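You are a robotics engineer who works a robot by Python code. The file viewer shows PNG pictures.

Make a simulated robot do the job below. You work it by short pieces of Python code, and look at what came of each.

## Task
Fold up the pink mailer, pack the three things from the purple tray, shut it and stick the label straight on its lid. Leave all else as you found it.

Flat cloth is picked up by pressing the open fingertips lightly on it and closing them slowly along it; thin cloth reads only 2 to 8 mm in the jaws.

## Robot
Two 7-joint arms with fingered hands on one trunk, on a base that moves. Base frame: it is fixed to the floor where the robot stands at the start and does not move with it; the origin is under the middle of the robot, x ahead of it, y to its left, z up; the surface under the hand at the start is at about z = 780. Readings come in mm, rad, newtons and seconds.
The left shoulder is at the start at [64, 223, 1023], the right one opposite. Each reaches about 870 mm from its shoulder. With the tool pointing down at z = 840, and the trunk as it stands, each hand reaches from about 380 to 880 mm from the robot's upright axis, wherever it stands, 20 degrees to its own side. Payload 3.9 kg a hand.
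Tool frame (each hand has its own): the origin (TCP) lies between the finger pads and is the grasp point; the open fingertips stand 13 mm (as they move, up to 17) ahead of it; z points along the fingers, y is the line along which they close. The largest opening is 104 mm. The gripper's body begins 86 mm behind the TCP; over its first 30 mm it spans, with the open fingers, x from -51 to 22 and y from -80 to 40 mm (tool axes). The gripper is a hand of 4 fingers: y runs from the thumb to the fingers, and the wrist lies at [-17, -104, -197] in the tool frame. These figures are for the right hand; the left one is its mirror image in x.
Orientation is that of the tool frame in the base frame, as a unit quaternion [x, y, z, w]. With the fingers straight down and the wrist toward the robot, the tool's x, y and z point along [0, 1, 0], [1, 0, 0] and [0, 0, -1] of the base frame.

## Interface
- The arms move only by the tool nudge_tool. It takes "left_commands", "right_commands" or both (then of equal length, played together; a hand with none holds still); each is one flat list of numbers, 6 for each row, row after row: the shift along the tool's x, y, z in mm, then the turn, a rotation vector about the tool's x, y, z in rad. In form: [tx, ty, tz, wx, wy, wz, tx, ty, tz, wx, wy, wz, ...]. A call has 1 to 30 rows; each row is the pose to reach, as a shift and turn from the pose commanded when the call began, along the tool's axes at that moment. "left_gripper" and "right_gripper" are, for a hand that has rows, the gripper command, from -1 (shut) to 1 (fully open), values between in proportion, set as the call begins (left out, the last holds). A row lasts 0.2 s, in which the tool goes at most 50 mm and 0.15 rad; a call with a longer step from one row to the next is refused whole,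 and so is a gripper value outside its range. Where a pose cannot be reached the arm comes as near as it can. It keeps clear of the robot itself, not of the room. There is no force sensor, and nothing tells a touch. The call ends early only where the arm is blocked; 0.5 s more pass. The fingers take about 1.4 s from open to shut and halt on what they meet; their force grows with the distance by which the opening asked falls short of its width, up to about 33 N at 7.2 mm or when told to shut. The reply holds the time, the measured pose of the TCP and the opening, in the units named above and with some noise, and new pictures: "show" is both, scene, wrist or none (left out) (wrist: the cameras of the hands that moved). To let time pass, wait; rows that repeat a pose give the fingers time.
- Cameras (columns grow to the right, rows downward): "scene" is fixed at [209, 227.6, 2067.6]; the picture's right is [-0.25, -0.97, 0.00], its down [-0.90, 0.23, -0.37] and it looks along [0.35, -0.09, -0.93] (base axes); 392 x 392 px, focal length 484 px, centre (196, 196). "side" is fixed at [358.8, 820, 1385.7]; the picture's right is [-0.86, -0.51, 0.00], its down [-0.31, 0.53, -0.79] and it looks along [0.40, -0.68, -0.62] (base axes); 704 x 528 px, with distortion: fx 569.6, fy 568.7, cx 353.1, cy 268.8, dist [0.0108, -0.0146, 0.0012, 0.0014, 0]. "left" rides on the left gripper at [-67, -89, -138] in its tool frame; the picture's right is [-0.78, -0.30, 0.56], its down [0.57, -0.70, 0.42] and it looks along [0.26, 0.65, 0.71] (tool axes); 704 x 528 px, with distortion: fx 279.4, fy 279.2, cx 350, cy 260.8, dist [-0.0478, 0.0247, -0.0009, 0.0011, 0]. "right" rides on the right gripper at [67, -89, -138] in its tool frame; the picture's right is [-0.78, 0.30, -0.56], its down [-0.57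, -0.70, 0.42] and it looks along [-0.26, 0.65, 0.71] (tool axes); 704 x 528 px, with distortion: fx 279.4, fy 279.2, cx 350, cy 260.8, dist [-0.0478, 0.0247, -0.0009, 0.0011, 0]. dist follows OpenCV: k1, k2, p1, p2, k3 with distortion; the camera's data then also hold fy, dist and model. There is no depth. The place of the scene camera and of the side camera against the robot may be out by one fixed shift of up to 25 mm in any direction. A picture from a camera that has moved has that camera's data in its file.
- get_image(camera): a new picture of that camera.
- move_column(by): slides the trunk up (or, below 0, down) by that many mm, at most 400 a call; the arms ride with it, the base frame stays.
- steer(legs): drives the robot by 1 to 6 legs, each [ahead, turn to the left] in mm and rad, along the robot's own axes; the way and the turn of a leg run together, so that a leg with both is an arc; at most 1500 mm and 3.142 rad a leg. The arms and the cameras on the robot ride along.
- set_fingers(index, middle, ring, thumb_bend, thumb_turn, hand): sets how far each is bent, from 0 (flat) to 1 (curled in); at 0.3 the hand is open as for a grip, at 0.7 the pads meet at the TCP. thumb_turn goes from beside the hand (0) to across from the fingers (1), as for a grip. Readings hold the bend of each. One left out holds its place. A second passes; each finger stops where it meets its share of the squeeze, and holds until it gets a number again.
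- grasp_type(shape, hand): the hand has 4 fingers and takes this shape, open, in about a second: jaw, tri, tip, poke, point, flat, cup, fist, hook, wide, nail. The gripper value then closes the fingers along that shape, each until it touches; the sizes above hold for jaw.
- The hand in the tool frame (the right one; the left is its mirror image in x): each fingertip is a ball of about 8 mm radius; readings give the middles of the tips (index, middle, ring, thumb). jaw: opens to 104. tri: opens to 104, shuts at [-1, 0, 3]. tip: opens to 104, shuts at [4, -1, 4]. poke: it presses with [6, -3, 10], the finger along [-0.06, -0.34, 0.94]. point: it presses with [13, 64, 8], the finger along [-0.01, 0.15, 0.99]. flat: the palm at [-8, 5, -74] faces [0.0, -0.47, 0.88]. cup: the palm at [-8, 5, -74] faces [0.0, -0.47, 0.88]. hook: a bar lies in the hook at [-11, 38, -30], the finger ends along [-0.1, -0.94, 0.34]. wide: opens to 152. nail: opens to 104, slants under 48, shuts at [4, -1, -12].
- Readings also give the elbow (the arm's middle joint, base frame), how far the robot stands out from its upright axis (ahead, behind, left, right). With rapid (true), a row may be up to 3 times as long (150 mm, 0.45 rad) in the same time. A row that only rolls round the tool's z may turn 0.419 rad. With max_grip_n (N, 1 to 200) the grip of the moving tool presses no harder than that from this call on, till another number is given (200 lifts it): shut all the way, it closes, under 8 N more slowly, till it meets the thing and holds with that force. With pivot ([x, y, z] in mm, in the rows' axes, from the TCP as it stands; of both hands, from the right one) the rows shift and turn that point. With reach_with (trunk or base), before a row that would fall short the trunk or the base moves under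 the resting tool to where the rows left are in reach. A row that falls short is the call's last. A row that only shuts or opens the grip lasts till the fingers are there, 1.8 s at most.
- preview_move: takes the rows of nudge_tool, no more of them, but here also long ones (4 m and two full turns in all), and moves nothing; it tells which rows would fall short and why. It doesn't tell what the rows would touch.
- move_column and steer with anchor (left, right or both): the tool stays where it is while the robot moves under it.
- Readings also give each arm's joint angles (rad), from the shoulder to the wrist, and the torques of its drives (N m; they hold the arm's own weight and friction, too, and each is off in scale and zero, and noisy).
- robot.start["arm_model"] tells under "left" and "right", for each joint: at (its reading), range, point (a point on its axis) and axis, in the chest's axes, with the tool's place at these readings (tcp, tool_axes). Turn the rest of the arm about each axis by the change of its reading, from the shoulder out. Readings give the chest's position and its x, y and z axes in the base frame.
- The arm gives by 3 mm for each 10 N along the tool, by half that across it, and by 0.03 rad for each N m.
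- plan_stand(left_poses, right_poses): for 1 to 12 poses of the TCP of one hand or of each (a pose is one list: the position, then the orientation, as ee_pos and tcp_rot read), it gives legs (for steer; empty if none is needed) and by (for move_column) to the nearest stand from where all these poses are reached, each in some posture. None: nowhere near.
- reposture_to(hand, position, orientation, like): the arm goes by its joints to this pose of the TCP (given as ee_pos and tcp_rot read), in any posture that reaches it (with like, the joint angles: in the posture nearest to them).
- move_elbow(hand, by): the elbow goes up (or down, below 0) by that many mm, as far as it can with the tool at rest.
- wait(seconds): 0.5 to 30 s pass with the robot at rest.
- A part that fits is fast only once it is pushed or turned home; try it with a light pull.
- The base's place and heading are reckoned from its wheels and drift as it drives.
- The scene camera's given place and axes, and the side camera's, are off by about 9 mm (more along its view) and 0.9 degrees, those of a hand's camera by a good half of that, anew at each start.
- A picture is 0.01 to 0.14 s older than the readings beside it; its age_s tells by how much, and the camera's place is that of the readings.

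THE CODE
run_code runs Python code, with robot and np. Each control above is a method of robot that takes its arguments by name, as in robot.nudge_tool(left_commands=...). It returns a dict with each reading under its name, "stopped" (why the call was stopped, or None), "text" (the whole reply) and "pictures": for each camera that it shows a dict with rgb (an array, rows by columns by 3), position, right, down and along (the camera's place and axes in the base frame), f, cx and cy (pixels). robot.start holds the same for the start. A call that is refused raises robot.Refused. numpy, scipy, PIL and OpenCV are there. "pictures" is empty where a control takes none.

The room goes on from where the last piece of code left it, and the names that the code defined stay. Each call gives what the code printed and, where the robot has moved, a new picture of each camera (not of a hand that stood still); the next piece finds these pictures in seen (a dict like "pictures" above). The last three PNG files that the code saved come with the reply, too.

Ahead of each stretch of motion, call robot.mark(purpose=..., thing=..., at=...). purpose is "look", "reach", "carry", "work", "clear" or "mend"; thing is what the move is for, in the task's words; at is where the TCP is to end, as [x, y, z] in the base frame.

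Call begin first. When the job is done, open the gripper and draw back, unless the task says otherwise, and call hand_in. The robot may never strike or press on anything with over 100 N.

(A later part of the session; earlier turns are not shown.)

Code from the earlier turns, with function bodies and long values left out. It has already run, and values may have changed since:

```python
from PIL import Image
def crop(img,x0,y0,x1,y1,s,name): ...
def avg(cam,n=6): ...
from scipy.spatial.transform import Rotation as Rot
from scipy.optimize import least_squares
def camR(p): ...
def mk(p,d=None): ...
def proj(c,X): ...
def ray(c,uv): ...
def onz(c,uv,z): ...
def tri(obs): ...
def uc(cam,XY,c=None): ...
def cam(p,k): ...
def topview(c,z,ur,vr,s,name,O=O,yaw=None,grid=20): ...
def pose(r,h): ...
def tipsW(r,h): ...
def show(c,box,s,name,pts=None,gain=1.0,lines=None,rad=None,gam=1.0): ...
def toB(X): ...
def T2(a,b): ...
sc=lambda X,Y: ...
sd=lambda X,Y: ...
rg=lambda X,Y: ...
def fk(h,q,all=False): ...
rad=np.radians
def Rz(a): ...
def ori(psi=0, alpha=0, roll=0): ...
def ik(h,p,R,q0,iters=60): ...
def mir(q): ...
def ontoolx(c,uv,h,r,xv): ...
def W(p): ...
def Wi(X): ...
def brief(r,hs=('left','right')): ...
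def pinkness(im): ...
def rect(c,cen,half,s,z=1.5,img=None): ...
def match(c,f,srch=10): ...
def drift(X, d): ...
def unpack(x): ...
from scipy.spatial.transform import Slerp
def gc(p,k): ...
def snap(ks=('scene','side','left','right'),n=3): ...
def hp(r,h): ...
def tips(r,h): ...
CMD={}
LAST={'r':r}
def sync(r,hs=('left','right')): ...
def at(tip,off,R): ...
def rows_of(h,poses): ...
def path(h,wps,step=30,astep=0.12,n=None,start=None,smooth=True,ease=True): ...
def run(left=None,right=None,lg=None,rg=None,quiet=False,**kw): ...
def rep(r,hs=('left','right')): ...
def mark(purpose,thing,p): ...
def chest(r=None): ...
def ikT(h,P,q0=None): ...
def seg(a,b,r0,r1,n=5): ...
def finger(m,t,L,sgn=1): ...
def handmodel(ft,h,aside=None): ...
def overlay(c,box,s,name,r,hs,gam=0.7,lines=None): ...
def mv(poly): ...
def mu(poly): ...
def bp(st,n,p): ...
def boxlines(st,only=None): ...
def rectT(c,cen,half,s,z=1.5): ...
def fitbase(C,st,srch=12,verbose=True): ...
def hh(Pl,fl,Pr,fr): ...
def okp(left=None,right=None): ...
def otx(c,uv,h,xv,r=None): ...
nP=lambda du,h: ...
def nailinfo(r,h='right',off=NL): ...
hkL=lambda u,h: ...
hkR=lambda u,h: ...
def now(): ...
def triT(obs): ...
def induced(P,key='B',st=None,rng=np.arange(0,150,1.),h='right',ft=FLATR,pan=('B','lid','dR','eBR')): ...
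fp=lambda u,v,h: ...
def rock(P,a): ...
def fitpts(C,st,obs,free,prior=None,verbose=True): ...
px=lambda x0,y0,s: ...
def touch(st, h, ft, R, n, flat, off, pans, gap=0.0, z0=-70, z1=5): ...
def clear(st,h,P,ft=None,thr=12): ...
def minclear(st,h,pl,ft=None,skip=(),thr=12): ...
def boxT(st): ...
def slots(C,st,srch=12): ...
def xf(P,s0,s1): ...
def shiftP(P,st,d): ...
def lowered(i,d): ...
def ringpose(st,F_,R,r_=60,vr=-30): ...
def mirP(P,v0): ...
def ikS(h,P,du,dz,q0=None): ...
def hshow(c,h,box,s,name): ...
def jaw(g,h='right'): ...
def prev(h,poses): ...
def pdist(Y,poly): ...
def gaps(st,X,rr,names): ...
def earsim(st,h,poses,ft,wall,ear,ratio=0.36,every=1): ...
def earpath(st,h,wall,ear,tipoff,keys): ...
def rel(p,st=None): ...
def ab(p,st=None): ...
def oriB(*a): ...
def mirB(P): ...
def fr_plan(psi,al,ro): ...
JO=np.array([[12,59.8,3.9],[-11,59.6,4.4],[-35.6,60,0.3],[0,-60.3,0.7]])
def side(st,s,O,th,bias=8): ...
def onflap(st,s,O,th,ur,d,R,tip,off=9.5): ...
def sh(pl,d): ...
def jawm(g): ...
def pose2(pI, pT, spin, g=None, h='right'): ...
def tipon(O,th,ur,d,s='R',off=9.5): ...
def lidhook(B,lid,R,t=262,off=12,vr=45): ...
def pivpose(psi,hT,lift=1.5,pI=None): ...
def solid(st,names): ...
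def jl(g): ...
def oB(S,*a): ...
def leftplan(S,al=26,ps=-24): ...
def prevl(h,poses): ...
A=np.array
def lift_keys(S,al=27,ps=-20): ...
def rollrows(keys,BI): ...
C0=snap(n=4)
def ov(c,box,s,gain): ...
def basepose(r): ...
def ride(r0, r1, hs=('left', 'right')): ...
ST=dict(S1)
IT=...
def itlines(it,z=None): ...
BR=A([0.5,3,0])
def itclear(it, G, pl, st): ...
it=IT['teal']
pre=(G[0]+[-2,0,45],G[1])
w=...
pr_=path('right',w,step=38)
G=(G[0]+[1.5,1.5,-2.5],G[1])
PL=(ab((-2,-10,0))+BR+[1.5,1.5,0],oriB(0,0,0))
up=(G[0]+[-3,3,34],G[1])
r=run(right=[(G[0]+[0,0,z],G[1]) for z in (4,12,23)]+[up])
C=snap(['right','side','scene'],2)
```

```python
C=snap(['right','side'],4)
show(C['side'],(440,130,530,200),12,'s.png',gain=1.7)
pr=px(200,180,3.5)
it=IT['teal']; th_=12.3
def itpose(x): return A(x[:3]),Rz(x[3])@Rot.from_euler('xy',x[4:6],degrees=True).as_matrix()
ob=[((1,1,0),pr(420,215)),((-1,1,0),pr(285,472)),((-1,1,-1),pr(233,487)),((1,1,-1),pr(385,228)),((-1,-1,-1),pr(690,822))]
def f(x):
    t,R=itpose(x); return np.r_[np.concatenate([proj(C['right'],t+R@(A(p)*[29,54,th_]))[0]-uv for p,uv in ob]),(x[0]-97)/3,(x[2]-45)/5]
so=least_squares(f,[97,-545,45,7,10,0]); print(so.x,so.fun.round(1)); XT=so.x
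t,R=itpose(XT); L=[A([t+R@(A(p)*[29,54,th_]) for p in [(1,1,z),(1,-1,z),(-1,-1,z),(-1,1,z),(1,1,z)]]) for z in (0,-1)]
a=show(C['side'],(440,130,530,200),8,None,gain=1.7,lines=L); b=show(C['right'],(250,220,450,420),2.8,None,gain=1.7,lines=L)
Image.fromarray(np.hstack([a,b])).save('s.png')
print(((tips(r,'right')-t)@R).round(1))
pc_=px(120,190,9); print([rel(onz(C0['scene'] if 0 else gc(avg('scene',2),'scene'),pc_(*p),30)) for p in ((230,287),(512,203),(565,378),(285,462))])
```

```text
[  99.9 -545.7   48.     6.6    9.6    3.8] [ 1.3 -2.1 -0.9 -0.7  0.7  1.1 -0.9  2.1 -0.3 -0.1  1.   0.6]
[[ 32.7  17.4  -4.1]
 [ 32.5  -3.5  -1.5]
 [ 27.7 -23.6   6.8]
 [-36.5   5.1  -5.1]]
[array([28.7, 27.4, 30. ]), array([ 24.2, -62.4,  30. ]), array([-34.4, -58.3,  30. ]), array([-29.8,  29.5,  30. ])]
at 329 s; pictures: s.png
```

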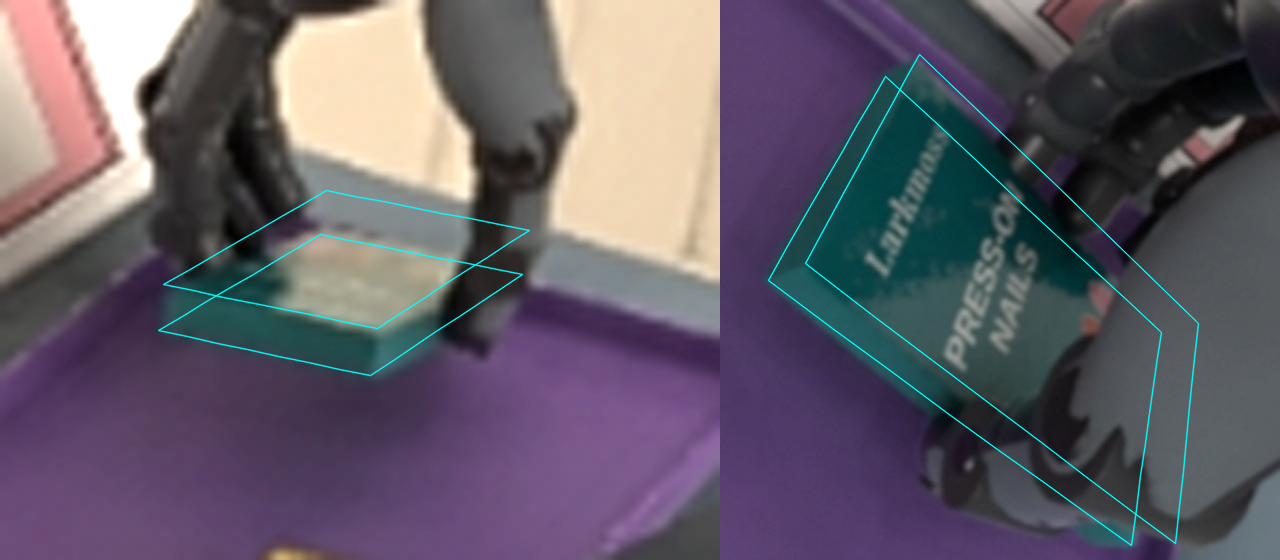

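```python
ps=px(440,130,8)
ob2=[((1,-1,0),ps(305,230)),((-1,1,0),ps(378,335)),((1,1,0),ps(163,287)),((-1,1,-1),ps(374,377))]
def f2(x):
    t,R=itpose(x); return np.r_[np.concatenate([proj(C['right'],t+R@(A(p)*[29,54,th_]))[0]-uv for p,uv in ob[:4]]),2*np.concatenate([proj(C['side'],t+R@(A(p)*[29,54,th_]))[0]-uv for p,uv in ob2])]
so=least_squares(f2,XT); print(so.x,so.fun.round(1)); XT=so.x
t,R=itpose(XT); print(((tips(r,'right')-t)@R).round(1))
Pm=hp(r,'right'); tl,Rl_=Pm[1].T@(t-Pm[0]),Pm[1].T@R
fg=A(r['right_fingertips'])
for keep in (0,4,8):
    Rt=Rz(ST['yaw']-3)@Rot.from_euler('x',keep,degrees=True).as_matrix(); tt=ab((-3,-17,30+12.3+1.5+54*np.sin(rad(keep))*0.8))
    Rh_=Rt@Rl_.T; P=(tt-Rh_@tl,Rh_)
    print(keep,rel(P[0]),'wrist',rel(P[0]+P[1]@[-17,-104,-197]),clear(ST,'right',P,jawm(.5),20),hh(CMD['left'],jl(-.85),P,jawm(.5)))
```

```text
[ 101.2 -545.    41.3    7.6   15.5    2.8] [ 1.3 -2.   0.4  0.8  0.3  0.7 -2.1  0.7  1.2  0.1 -0.4 -0.6 -0.3 -0.2 -1.7  0.8]
[[ 31.3  17.4   0.2]
 [ 30.7  -3.1   5. ]
 [ 25.6 -22.1  15.3]
 [-38.1   6.6   1.4]]
0 [-4.  -8.6 48.7] wrist [-115.7   33.   237.6] {'F': (17.3, 't7', 'in'), 'lid': (17.0, 'm5', 'in')} (44, 'm0', 'palm')
4 [-4.  -8.9 52.3] wrist [-116.5   19.4  243.2] {'F': (17.7, 't7', 'in'), 'lid': (17.5, 'm5', 'in')} (51, 'r0', 'palm')
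8 [-4.  -9.3 55.8] wrist [-117.2    5.7  247.9] {'F': (18.1, 't8', 'in'), 'lid': (17.9, 'm5', 'in')} (58, 'r0', 'i0')
at 329 s; pictures: none, as the robot has not moved
```

```python
keep=3; Rt=Rz(ST['yaw']-2)@Rot.from_euler('x',keep,degrees=True).as_matrix(); tt=ab((-3,-17,30+12.3+1.0+2))
Rh_=Rt@Rl_.T; PL=(tt-Rh_@tl+[2,4,-3.5],Rh_)
sl=Slerp([0,1],Rot.from_matrix([CMD['right'][1],Rh_]))
w=[(A([88,-510,105.]),sl(0.15).as_matrix()),(A([68,-420,138.]),sl(0.4).as_matrix()),(ab((-22,-245,145)),sl(.7).as_matrix()),(ab((-28,-135,145)),sl(.95).as_matrix()),(ab((-12,-36,128)),Rh_),(PL[0]+[-1,-2,40],Rh_),PL]
pr_=path('right',w,step=32)
print(len(pr_),minclear(ST,'right',pr_,fg,thr=20))
if okp(right=pr_):
    mark('carry','teal box into the pink mailer',PL[0])
    r=run(right=pr_)
    C=snap(n=2); show(C['left'],(200,60,500,340),3,'l.png',gain=1.7); show(C['side'],(350,240,480,370),7,'s.png',gain=1.9)
```

```text
22 {'lid': (19.8, 'm5', 21)}
right tcp [-17.8 -90.7  49.4] err [-1.8 -2.2  2.3] aerr [-0.  -0.4  0.3] gap 43.7 q [  72.   32. -113.  101.   17.  -65.  103.] elb [-172. -384.  434.]
    tips [[9.0, -74.1, 44.3], [11.2, -94.8, 50.1], [9.4, -115.1, 57.0], [-50.1, -100.1, 44.5]] bend [0.52, 0.55, 0.61, 0.53, 1.0]
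at 334 s; pictures: scene, right, side, l.png, s.png
```

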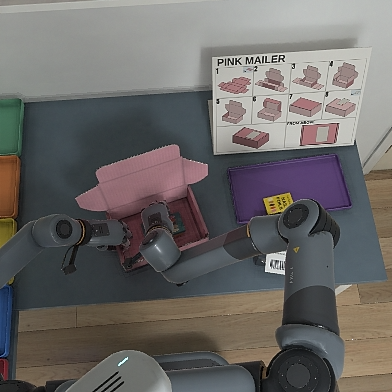

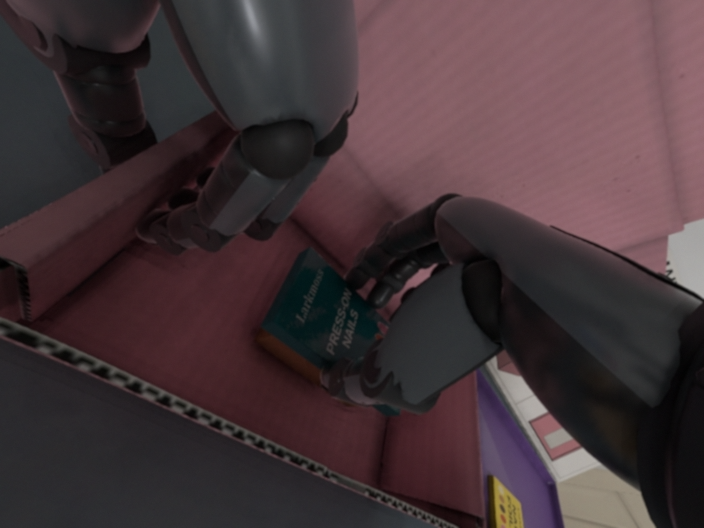

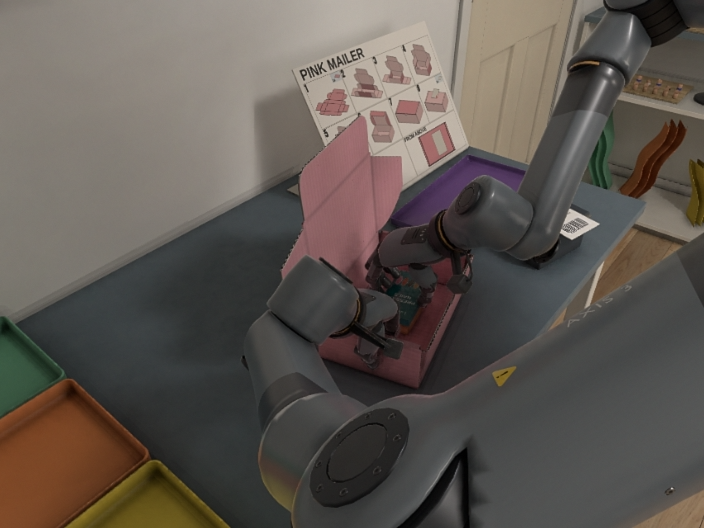

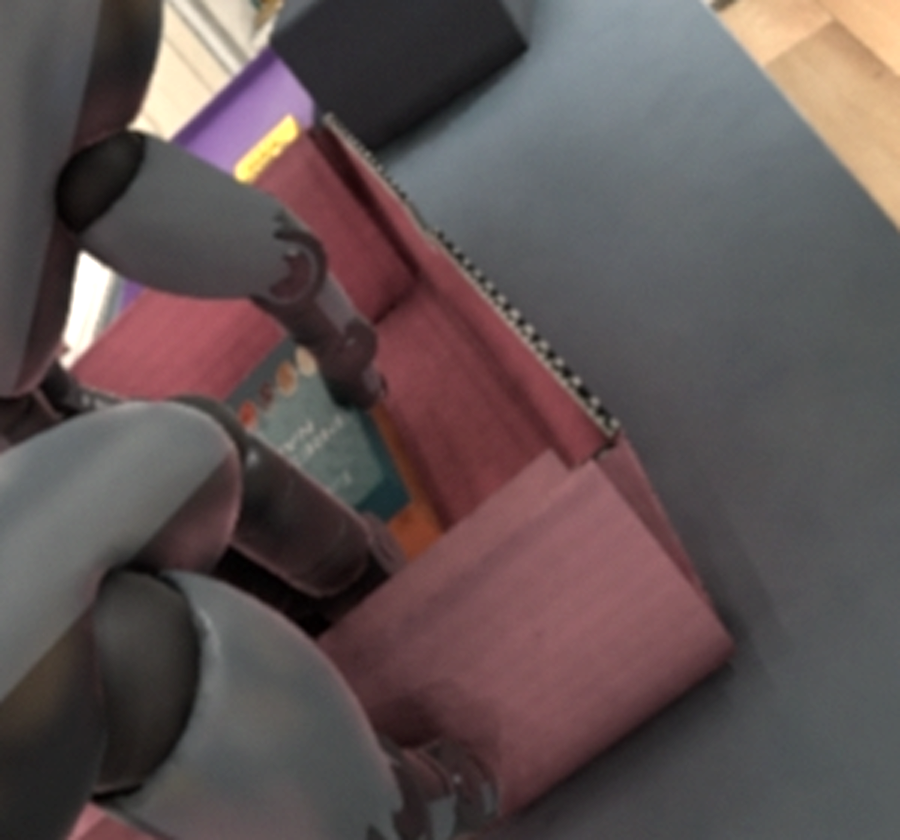

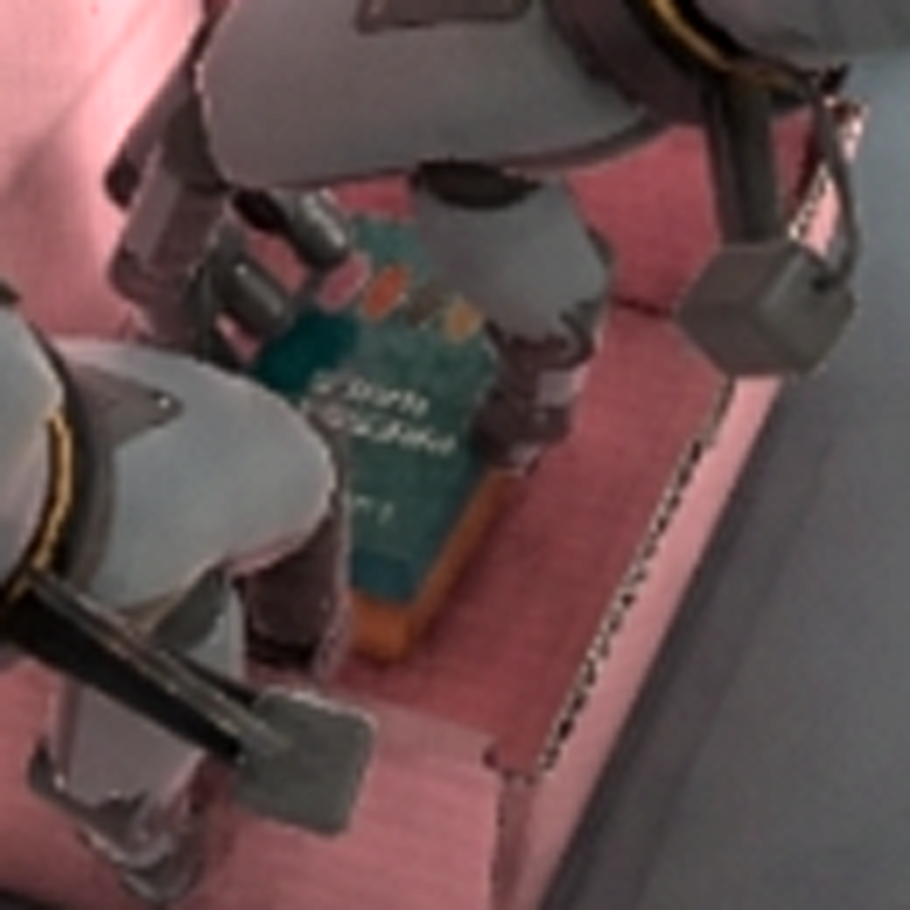

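```python
it=IT['yellow']; it['top']=10
for ps_ in (99,-81):
    G=(np.r_[it['c'],14.0]+BR,ori(ps_,0,0)); pre=(G[0]+[0,0,60],G[1])
    w=[(ab((-8,-14,100)),CMD['right'][1]),(ab((-40,-135,135)),oriB(ps_*0.15,0,0)),(ab((-40,-250,135)),oriB(ps_*0.5,0,0)),pre,G]
    print(ps_,prevl('right',w),clear(ST,'right',G,JO,25))
print(clear(ST,'right',CMD['right'],JO,15))
```

```text
99 ok {'table': (3.1, 'm11'), 'ptray': (-8.0, 'i11')}
-81 ok {'table': (3.1, 'm11'), 'ptray': (-8.0, 'i11')}
{'F': (7.5, 't10', 'in'), 'B': (9.2, 'i11', 'in'), 'lid': (11.6, 'm8', 'in')}
at 334 s; pictures: scene, side
```

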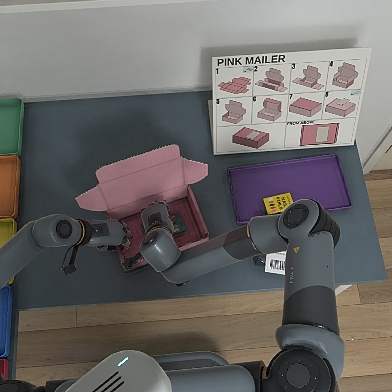

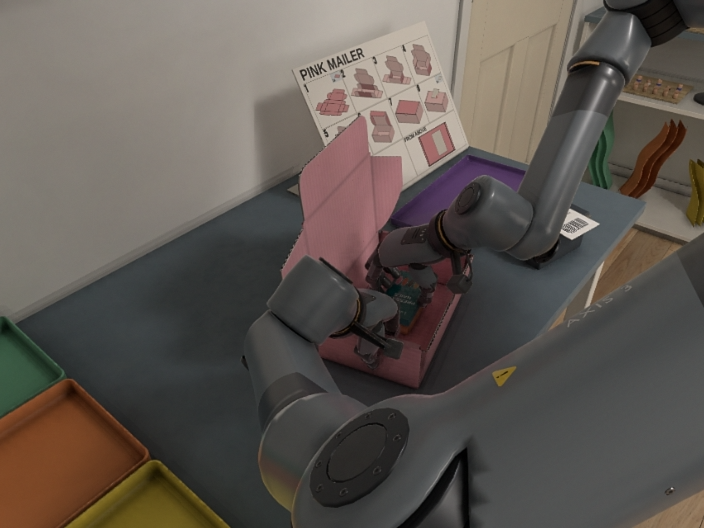

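```python
for ps_,vv_ in ((80,-28),(70,-28),(60,-25),(20,-17),(0,-17)):
    P=(ab((-5,vv_,53)),oriB(ps_,0,0)); print(ps_,clear(ST,'right',P,jawm(.8),20),hh(CMD['left'],jl(-.85),P,jawm(.8)))
mark('clear','teal box',CMD['right'][0]+[0,0,60])
r=robot.grasp_type(shape='tri',hand='right'); LAST['r']=r; rep(r,('right',)); FTRI=A(r['right_fingertips']); print(FTRI)
it=IT['yellow']; G=(np.r_[it['c'],13.5]+BR,ori(99,0,0)); pre=(G[0]+[0,0,42],G[1])
w=[(ab((-8,-14,95)),CMD['right'][1]),(ab((-28,-60,125)),oriB(8,0,4)),(ab((-40,-150,130)),oriB(30,0,0)),(ab((-42,-260,128)),oriB(60,0,0)),(pre[0]+[0,8,45],ori(95,0,0)),pre]
pr_=path('right',w,step=38,astep=0.14)
print(len(pr_),minclear(ST,'right',pr_,FTRI,thr=20),min(hh(CMD['left'],jl(-.85),P,FTRI) for P in pr_),okp(right=pr_+[G]))
```

```text
80 {'iR': (19.3, 't10', 'out')} (32, 'm5', 'i10')
70 {} (33, 'm5', 'i10')
60 {'B': (16.4, 'r11', 'in'), 'lid': (18.8, 'r9', 'in')} (35, 'm5', 'i10')
20 {'F': (12.8, 't10', 'in'), 'B': (10.7, 'r11', 'in'), 'lid': (13.7, 'r9', 'in')} (55, 'r5', 'i8')
0 {'F': (9.5, 't10', 'in'), 'B': (16.4, 'm8', 'in'), 'lid': (14.2, 'm5', 'in')} (72, 'r5', 'i7')
right tcp [-17.4 -91.5  47.4] err [-1.5 -3.   0.3] aerr [ 0.2 -0.1  0.4] gap 93.3 q [  71.   32. -113.  100.   17.  -65.  103.] elb [-176. -384.  432.]
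    tips [[36.7, -65.3, 45.0], [41.5, -86.8, 49.6], [-24.0, -112.0, 102.1], [-72.1, -106.6, 42.4]] bend [0.31, 0.31, 0.93, 0.36, 0.98]
[[ 12.3  58.8   2.9]
 [-10.2  58.2   3.1]
 [-29.7  -8.7 -50. ]
 [ -0.2 -56.9   2.1]]
17 {'F': (10.6, 't10', 0), 'B': (15.7, 'i11', 0), 'lid': (15.9, 'i11', 0)} (55, 'palm', 'i1') True
at 335 s; pictures: scene, right, side
```

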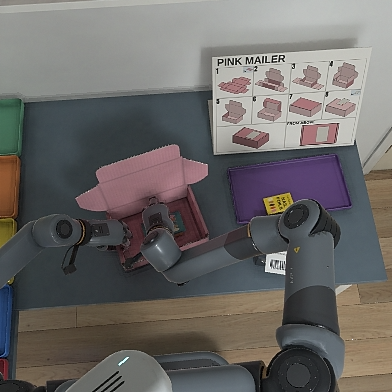

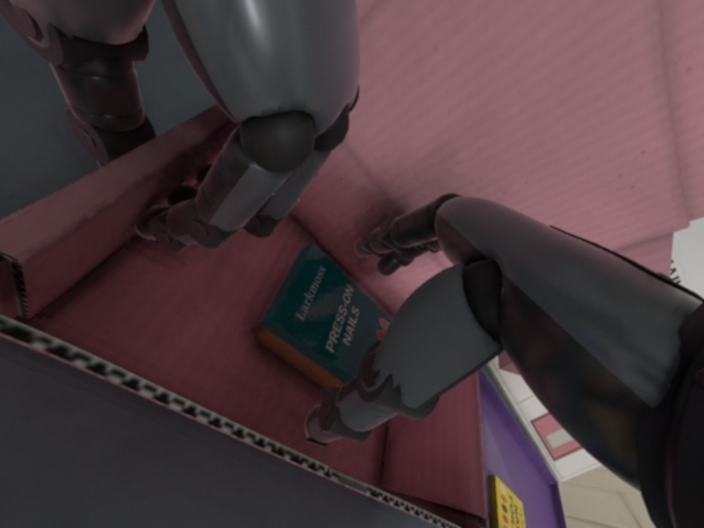

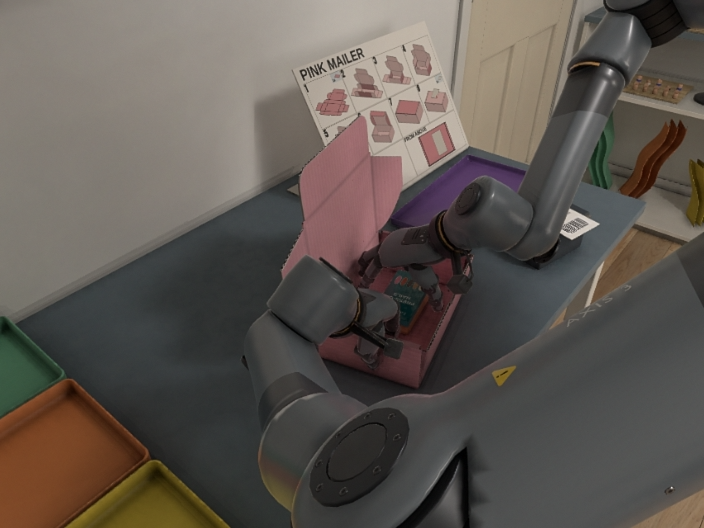

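```python
mark('reach','yellow packet from the purple tray',G[0])
r=run(right=pr_); rep(r,('left',)); print(r['chest position'])
C=snap(n=3)
ft=A(r['right_fingertips']); Pm=hp(r,'right'); land=Pm[0]+ft@Pm[1].T+(G[0]-pre[0])
print(((land-np.r_[it['c'],0])@Rz(it['yaw'])).round(1))
show(C['right'],(150,150,500,500),2.8,'r.png',gain=1.5,lines=itlines(IT['yellow']),pts=land[[0,1,3]])
show(C['side'],(340,200,520,400),4.5,'s.png',gain=1.7)
```

```text
right tcp [  41.2 -428.5   57.2] err [-0.6 -3.7  1.7] aerr [ 0.4 -0.1  0.1] gap 96.1 q [  65.   50. -124.   38.   -3.   70.   46.] elb [-218. -479.  437.]
    tips [[19.8, -372.4, 54.6], [42.9, -367.3, 53.1], [71.5, -431.2, 111.2], [51.0, -487.3, 55.9]] bend [0.3, 0.3, 0.95, 0.36, 0.98]
left tcp [-62.1  27.4  33.2] err [0.5 3.  1. ] aerr [-0.   0.2  0.1] gap 7.9 q [ 31.  54. -61.  83. -76.  41. 109.] elb [-320.  336.  353.]
    tips [[-66.8, 13.2, 30.8], [-48.6, 18.3, 30.2], [-31.1, 22.9, 33.5], [-63.7, 34.9, 31.6]] bend [0.68, 0.68, 0.68, 0.68, 1.0]
[123.1, 282.0, 1279.1]
[[-12.6  58.1  12.6]
 [ 11.   59.5  11.1]
 [ 29.3  -8.   69.2]
 [  0.2 -60.3  13.9]]
at 340 s; pictures: scene, right, side, r.png, s.png
```

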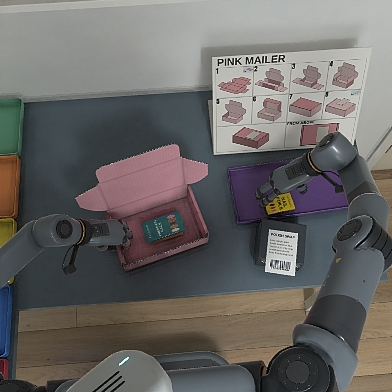

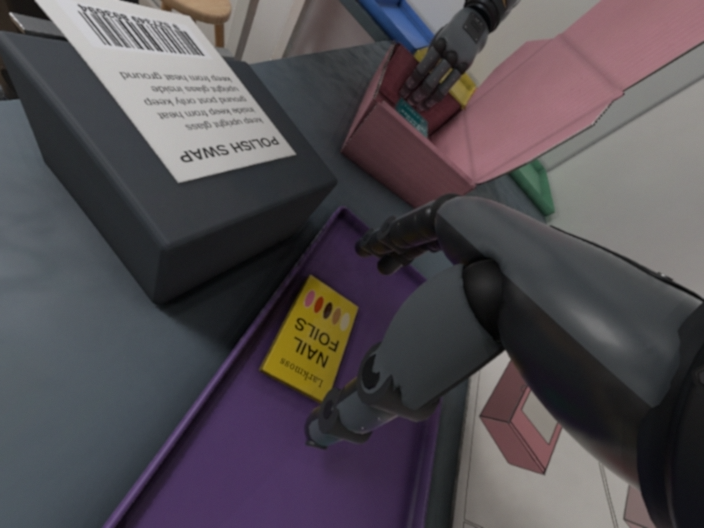

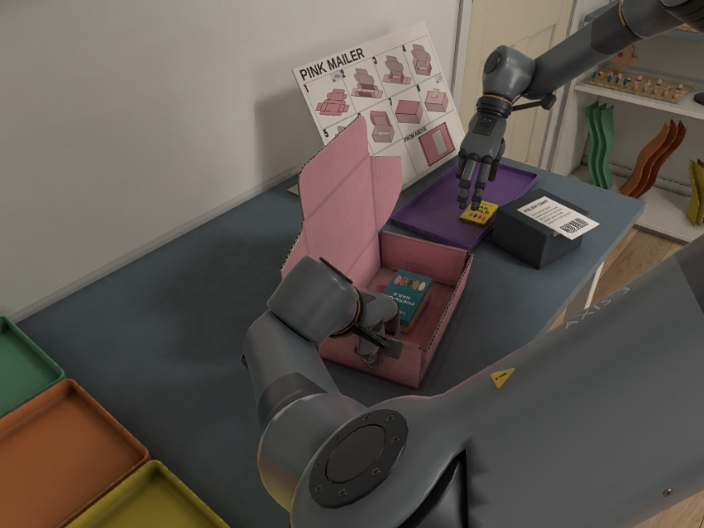

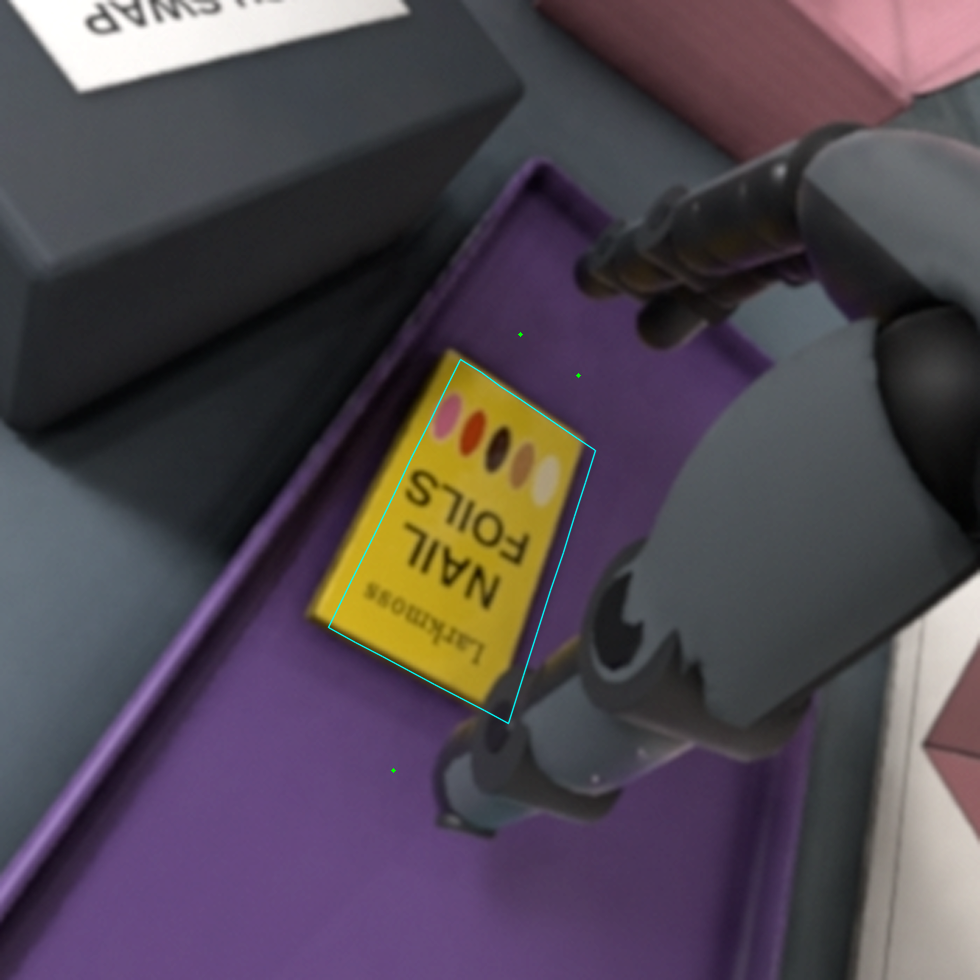

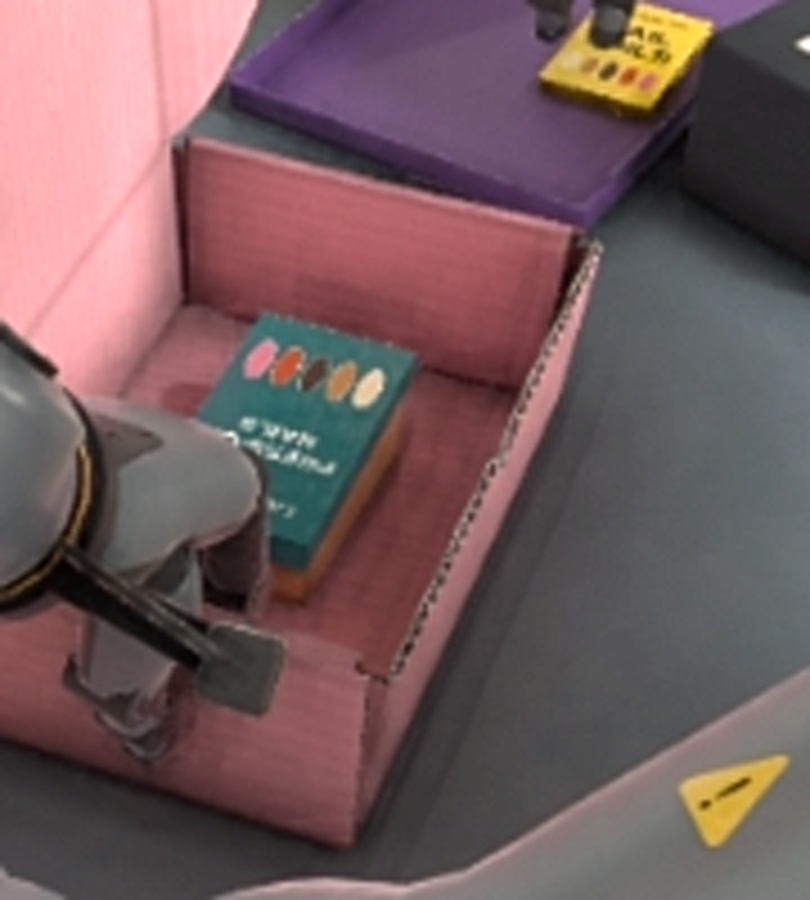

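```python
G=(G[0]+[-2.5,1,-1.5],G[1])
r=run(right=path('right',[G],step=14),rg=0.78); print(r['right_joint torques'],r['right_fingertips'])
r=run(right=[G],rg=-1,max_grip_n=10); print(r['right_joint torques'],r['right_fingertips'])
C=snap(['right','side'],2); show(C['right'],(230,200,450,450),4,'r.png',gain=1.5)
```

```text
right tcp [  37.9 -427.6   16.2] err [-1.4 -3.8  4.2] aerr [ 0.6 -0.2 -0. ] gap 92.8 q [  56.   39. -125.   17.    3.   77.   43.] elb [-222. -440.  376.]
    tips [[17.5, -376.8, 12.3], [40.2, -371.4, 12.6], [68.0, -430.6, 70.3], [47.0, -482.1, 12.2]] bend [0.34, 0.35, 0.95, 0.33, 0.98]
[14.8, 5.4, 2.69, -4.87, 0.36, 0.0, -0.16] [[12.2, 53.4, 4.4], [-11.0, 55.1, 4.2], [-29.6, -7.1, -54.0], [-0.4, -55.2, 3.4]]
right tcp [  40.5 -425.8   17.5] err [ 1.2 -2.   5.5] aerr [ 0.6 -0.2  0.2] gap 79.9 q [  56.   38. -126.   16.    4.   78.   43.] elb [-222. -439.  373.]
    tips [[22.5, -382.3, 14.2], [43.6, -373.6, 13.5], [70.6, -428.6, 71.6], [48.5, -474.6, 13.3]] bend [0.4, 0.37, 0.95, 0.4, 0.98]
[14.62, 6.08, 1.58, -5.45, 0.14, -0.27, -0.16] [[10.8, 45.8, 3.7], [-11.4, 51.0, 4.6], [-29.6, -7.1, -54.0], [-0.1, -49.5, 3.7]]
at 344 s; pictures: scene, right, side, r.png
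```

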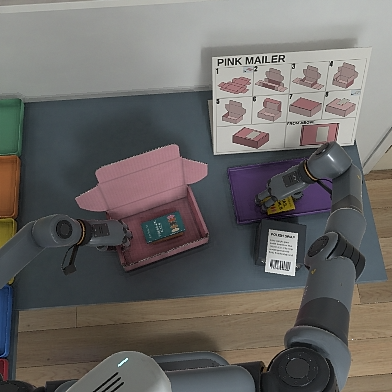

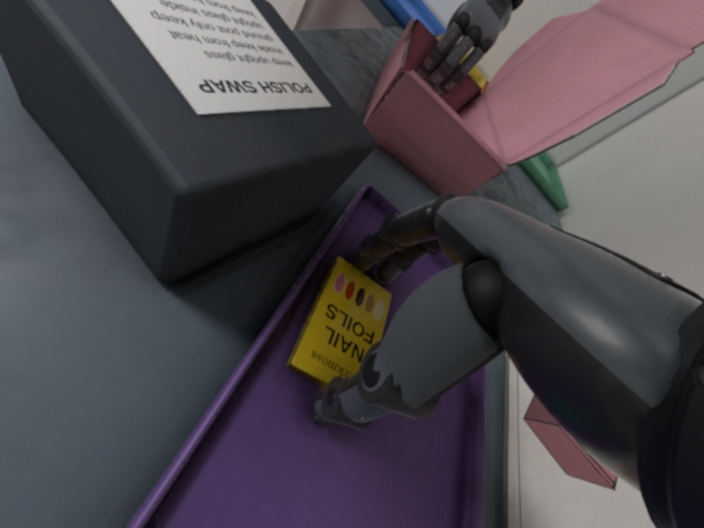

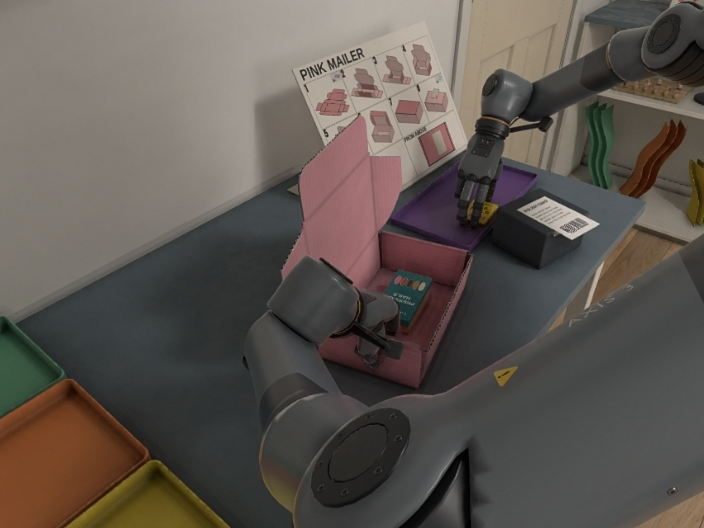

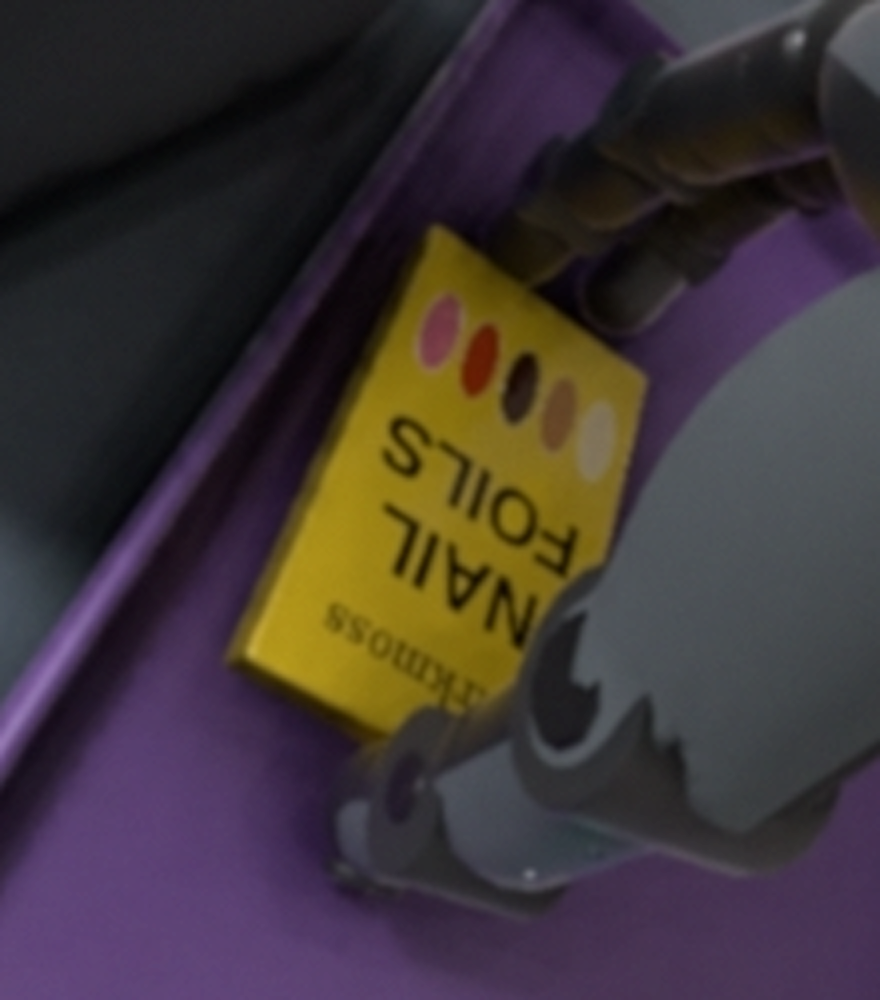

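```python
r=robot.wait(seconds=0.8); LAST['r']=r; rep(r,('right',)); print(r['right_fingertips'])
C=snap(['right'],1); show(C['right'],(230,200,450,450),4,'r.png',gain=1.5)
```

```text
right tcp [  40.7 -425.2   17.6] err [ 1.4 -1.4  5.6] aerr [ 0.8 -0.3  0.2] gap 76.5 q [  56.   38. -126.   16.    4.   78.   43.] elb [-222. -439.  373.]
    tips [[22.5, -380.9, 14.0], [44.3, -376.8, 15.0], [70.7, -428.2, 71.7], [47.8, -472.6, 14.2]] bend [0.4, 0.4, 0.95, 0.41, 0.99]
[[10.9, 46.6, 4.1], [-11.3, 47.2, 3.3], [-29.6, -7.1, -54.0], [0.6, -47.9, 2.8]]
at 344 s; pictures: scene, right, side, r.png
```

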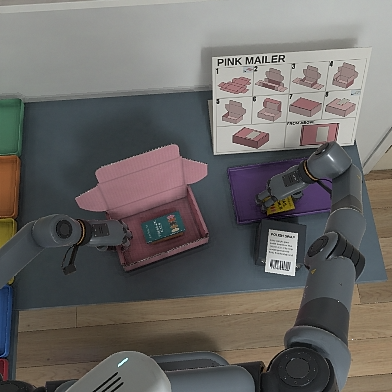

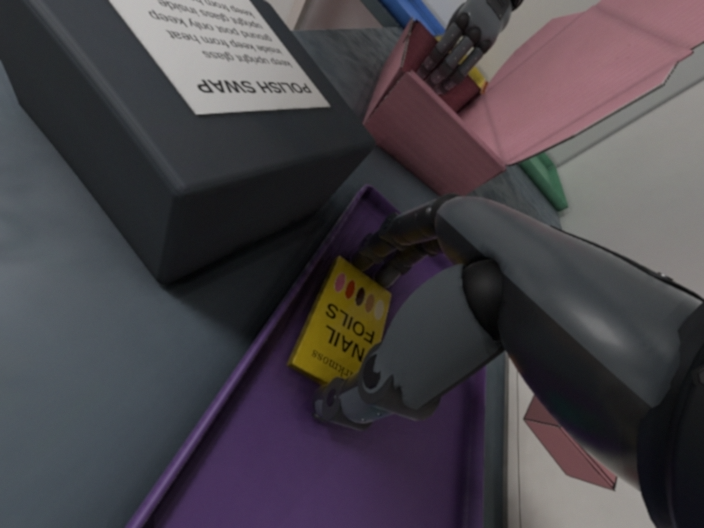

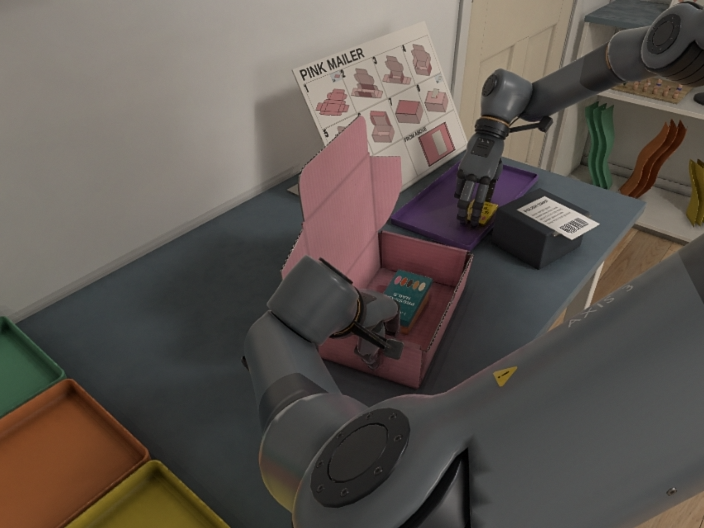

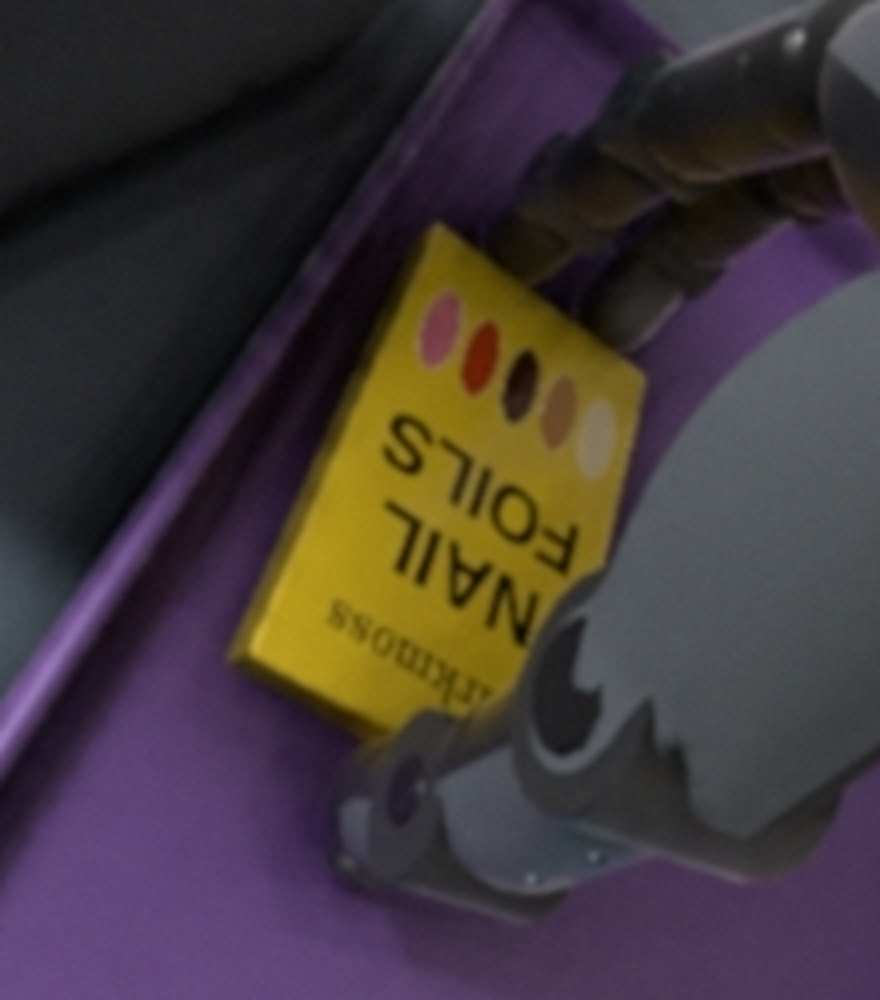

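```python
Cs=snap(['side'],1); ps=px(340,200,4.5)
tc=[rel(onz(Cs['side'],ps(*p),38)) for p in ((262,313),(418,352),(307,548))]; cen=(tc[0]+tc[2])/2; print(tc,cen)
PL=(ab((cen[0],cen[1]-3,50.5))+[1.5,3,0],oriB(84,0,0))
up=[(G[0]+[0,0,z],G[1]) for z in (5,11,19,30)]
w=[(G[0]+[-6,25,75],G[1]),(ab((-28,-245,115)),oriB(82,0,0)),(ab((-26,-130,116)),oriB(82,0,0)),(ab((cen[0]-8,cen[1]-22,105)),oriB(83,0,0)),(PL[0]+[-1,-2,24],PL[1]),PL]
pr_=path('right',w,start=up[-1],step=40); fg=A(r['right_fingertips'])
print(len(pr_),minclear(ST,'right',pr_,fg,thr=20),min(hh(CMD['left'],jl(-.85),P,fg) for P in pr_))
if okp(right=up+pr_):
    mark('carry','yellow packet into the pink mailer',PL[0])
    r=run(right=up,max_grip_n=6); print(r['right_fingertips'])
    ft=A(r['right_fingertips']); span=(ft[0,1]+ft[1,1])/2-ft[3,1]; print('span',span)
    if span>90:
        r=run(right=pr_); print(r['right_fingertips'])
    C=snap(['right','side'],1); show(C['right'],(200,180,480,480),3.4,'r.png',gain=1.7); show(C['side'],(340,200,520,400),4.5,'s.png',gain=1.7)
```

```text
[array([ 24.7, -71.7,  38. ]), array([-33.8, -72.4,  38. ]), array([-31.6,  38.9,  38. ])] [ -3.5 -16.4  38. ]
13 {} (23, 'r3', 'm5')
right tcp [  37.  -424.6   40.8] err [-2.3 -0.8 -1.2] aerr [ 0.  -0.2  0.1] gap 76.4 q [  59.   49. -109.   32.  -15.   72.   48.] elb [-226. -475.  412.]
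    tips [[19.5, -380.7, 36.9], [40.6, -377.1, 37.0], [68.1, -426.8, 102.1], [44.1, -470.4, 38.4]] bend [0.4, 0.41, 1.0, 0.41, 0.99]
[[10.4, 46.2, 3.9], [-11.0, 46.4, 3.8], [-30.6, -7.1, -61.2], [0.3, -46.3, 2.4]]
span 92.6
right tcp [ -14.7 -100.1   55.3] err [-1.8 -0.7  4.8] aerr [ 0.4 -0.5  0.2] gap 73.9 q [  72.   37. -110.   68.  -28.   37.   82.] elb [-180. -408.  442.]
    tips [[-33.1, -56.5, 51.6], [-12.5, -52.7, 52.5], [14.8, -99.4, 120.6], [-7.6, -146.1, 51.4]] bend [0.4, 0.41, 1.0, 0.43, 0.98]
[[10.4, 46.2, 3.9], [-10.6, 46.3, 3.2], [-29.8, -4.1, -65.0], [1.3, -46.5, 3.6]]
at 349 s; pictures: scene, right, side, r.png, s.png
```

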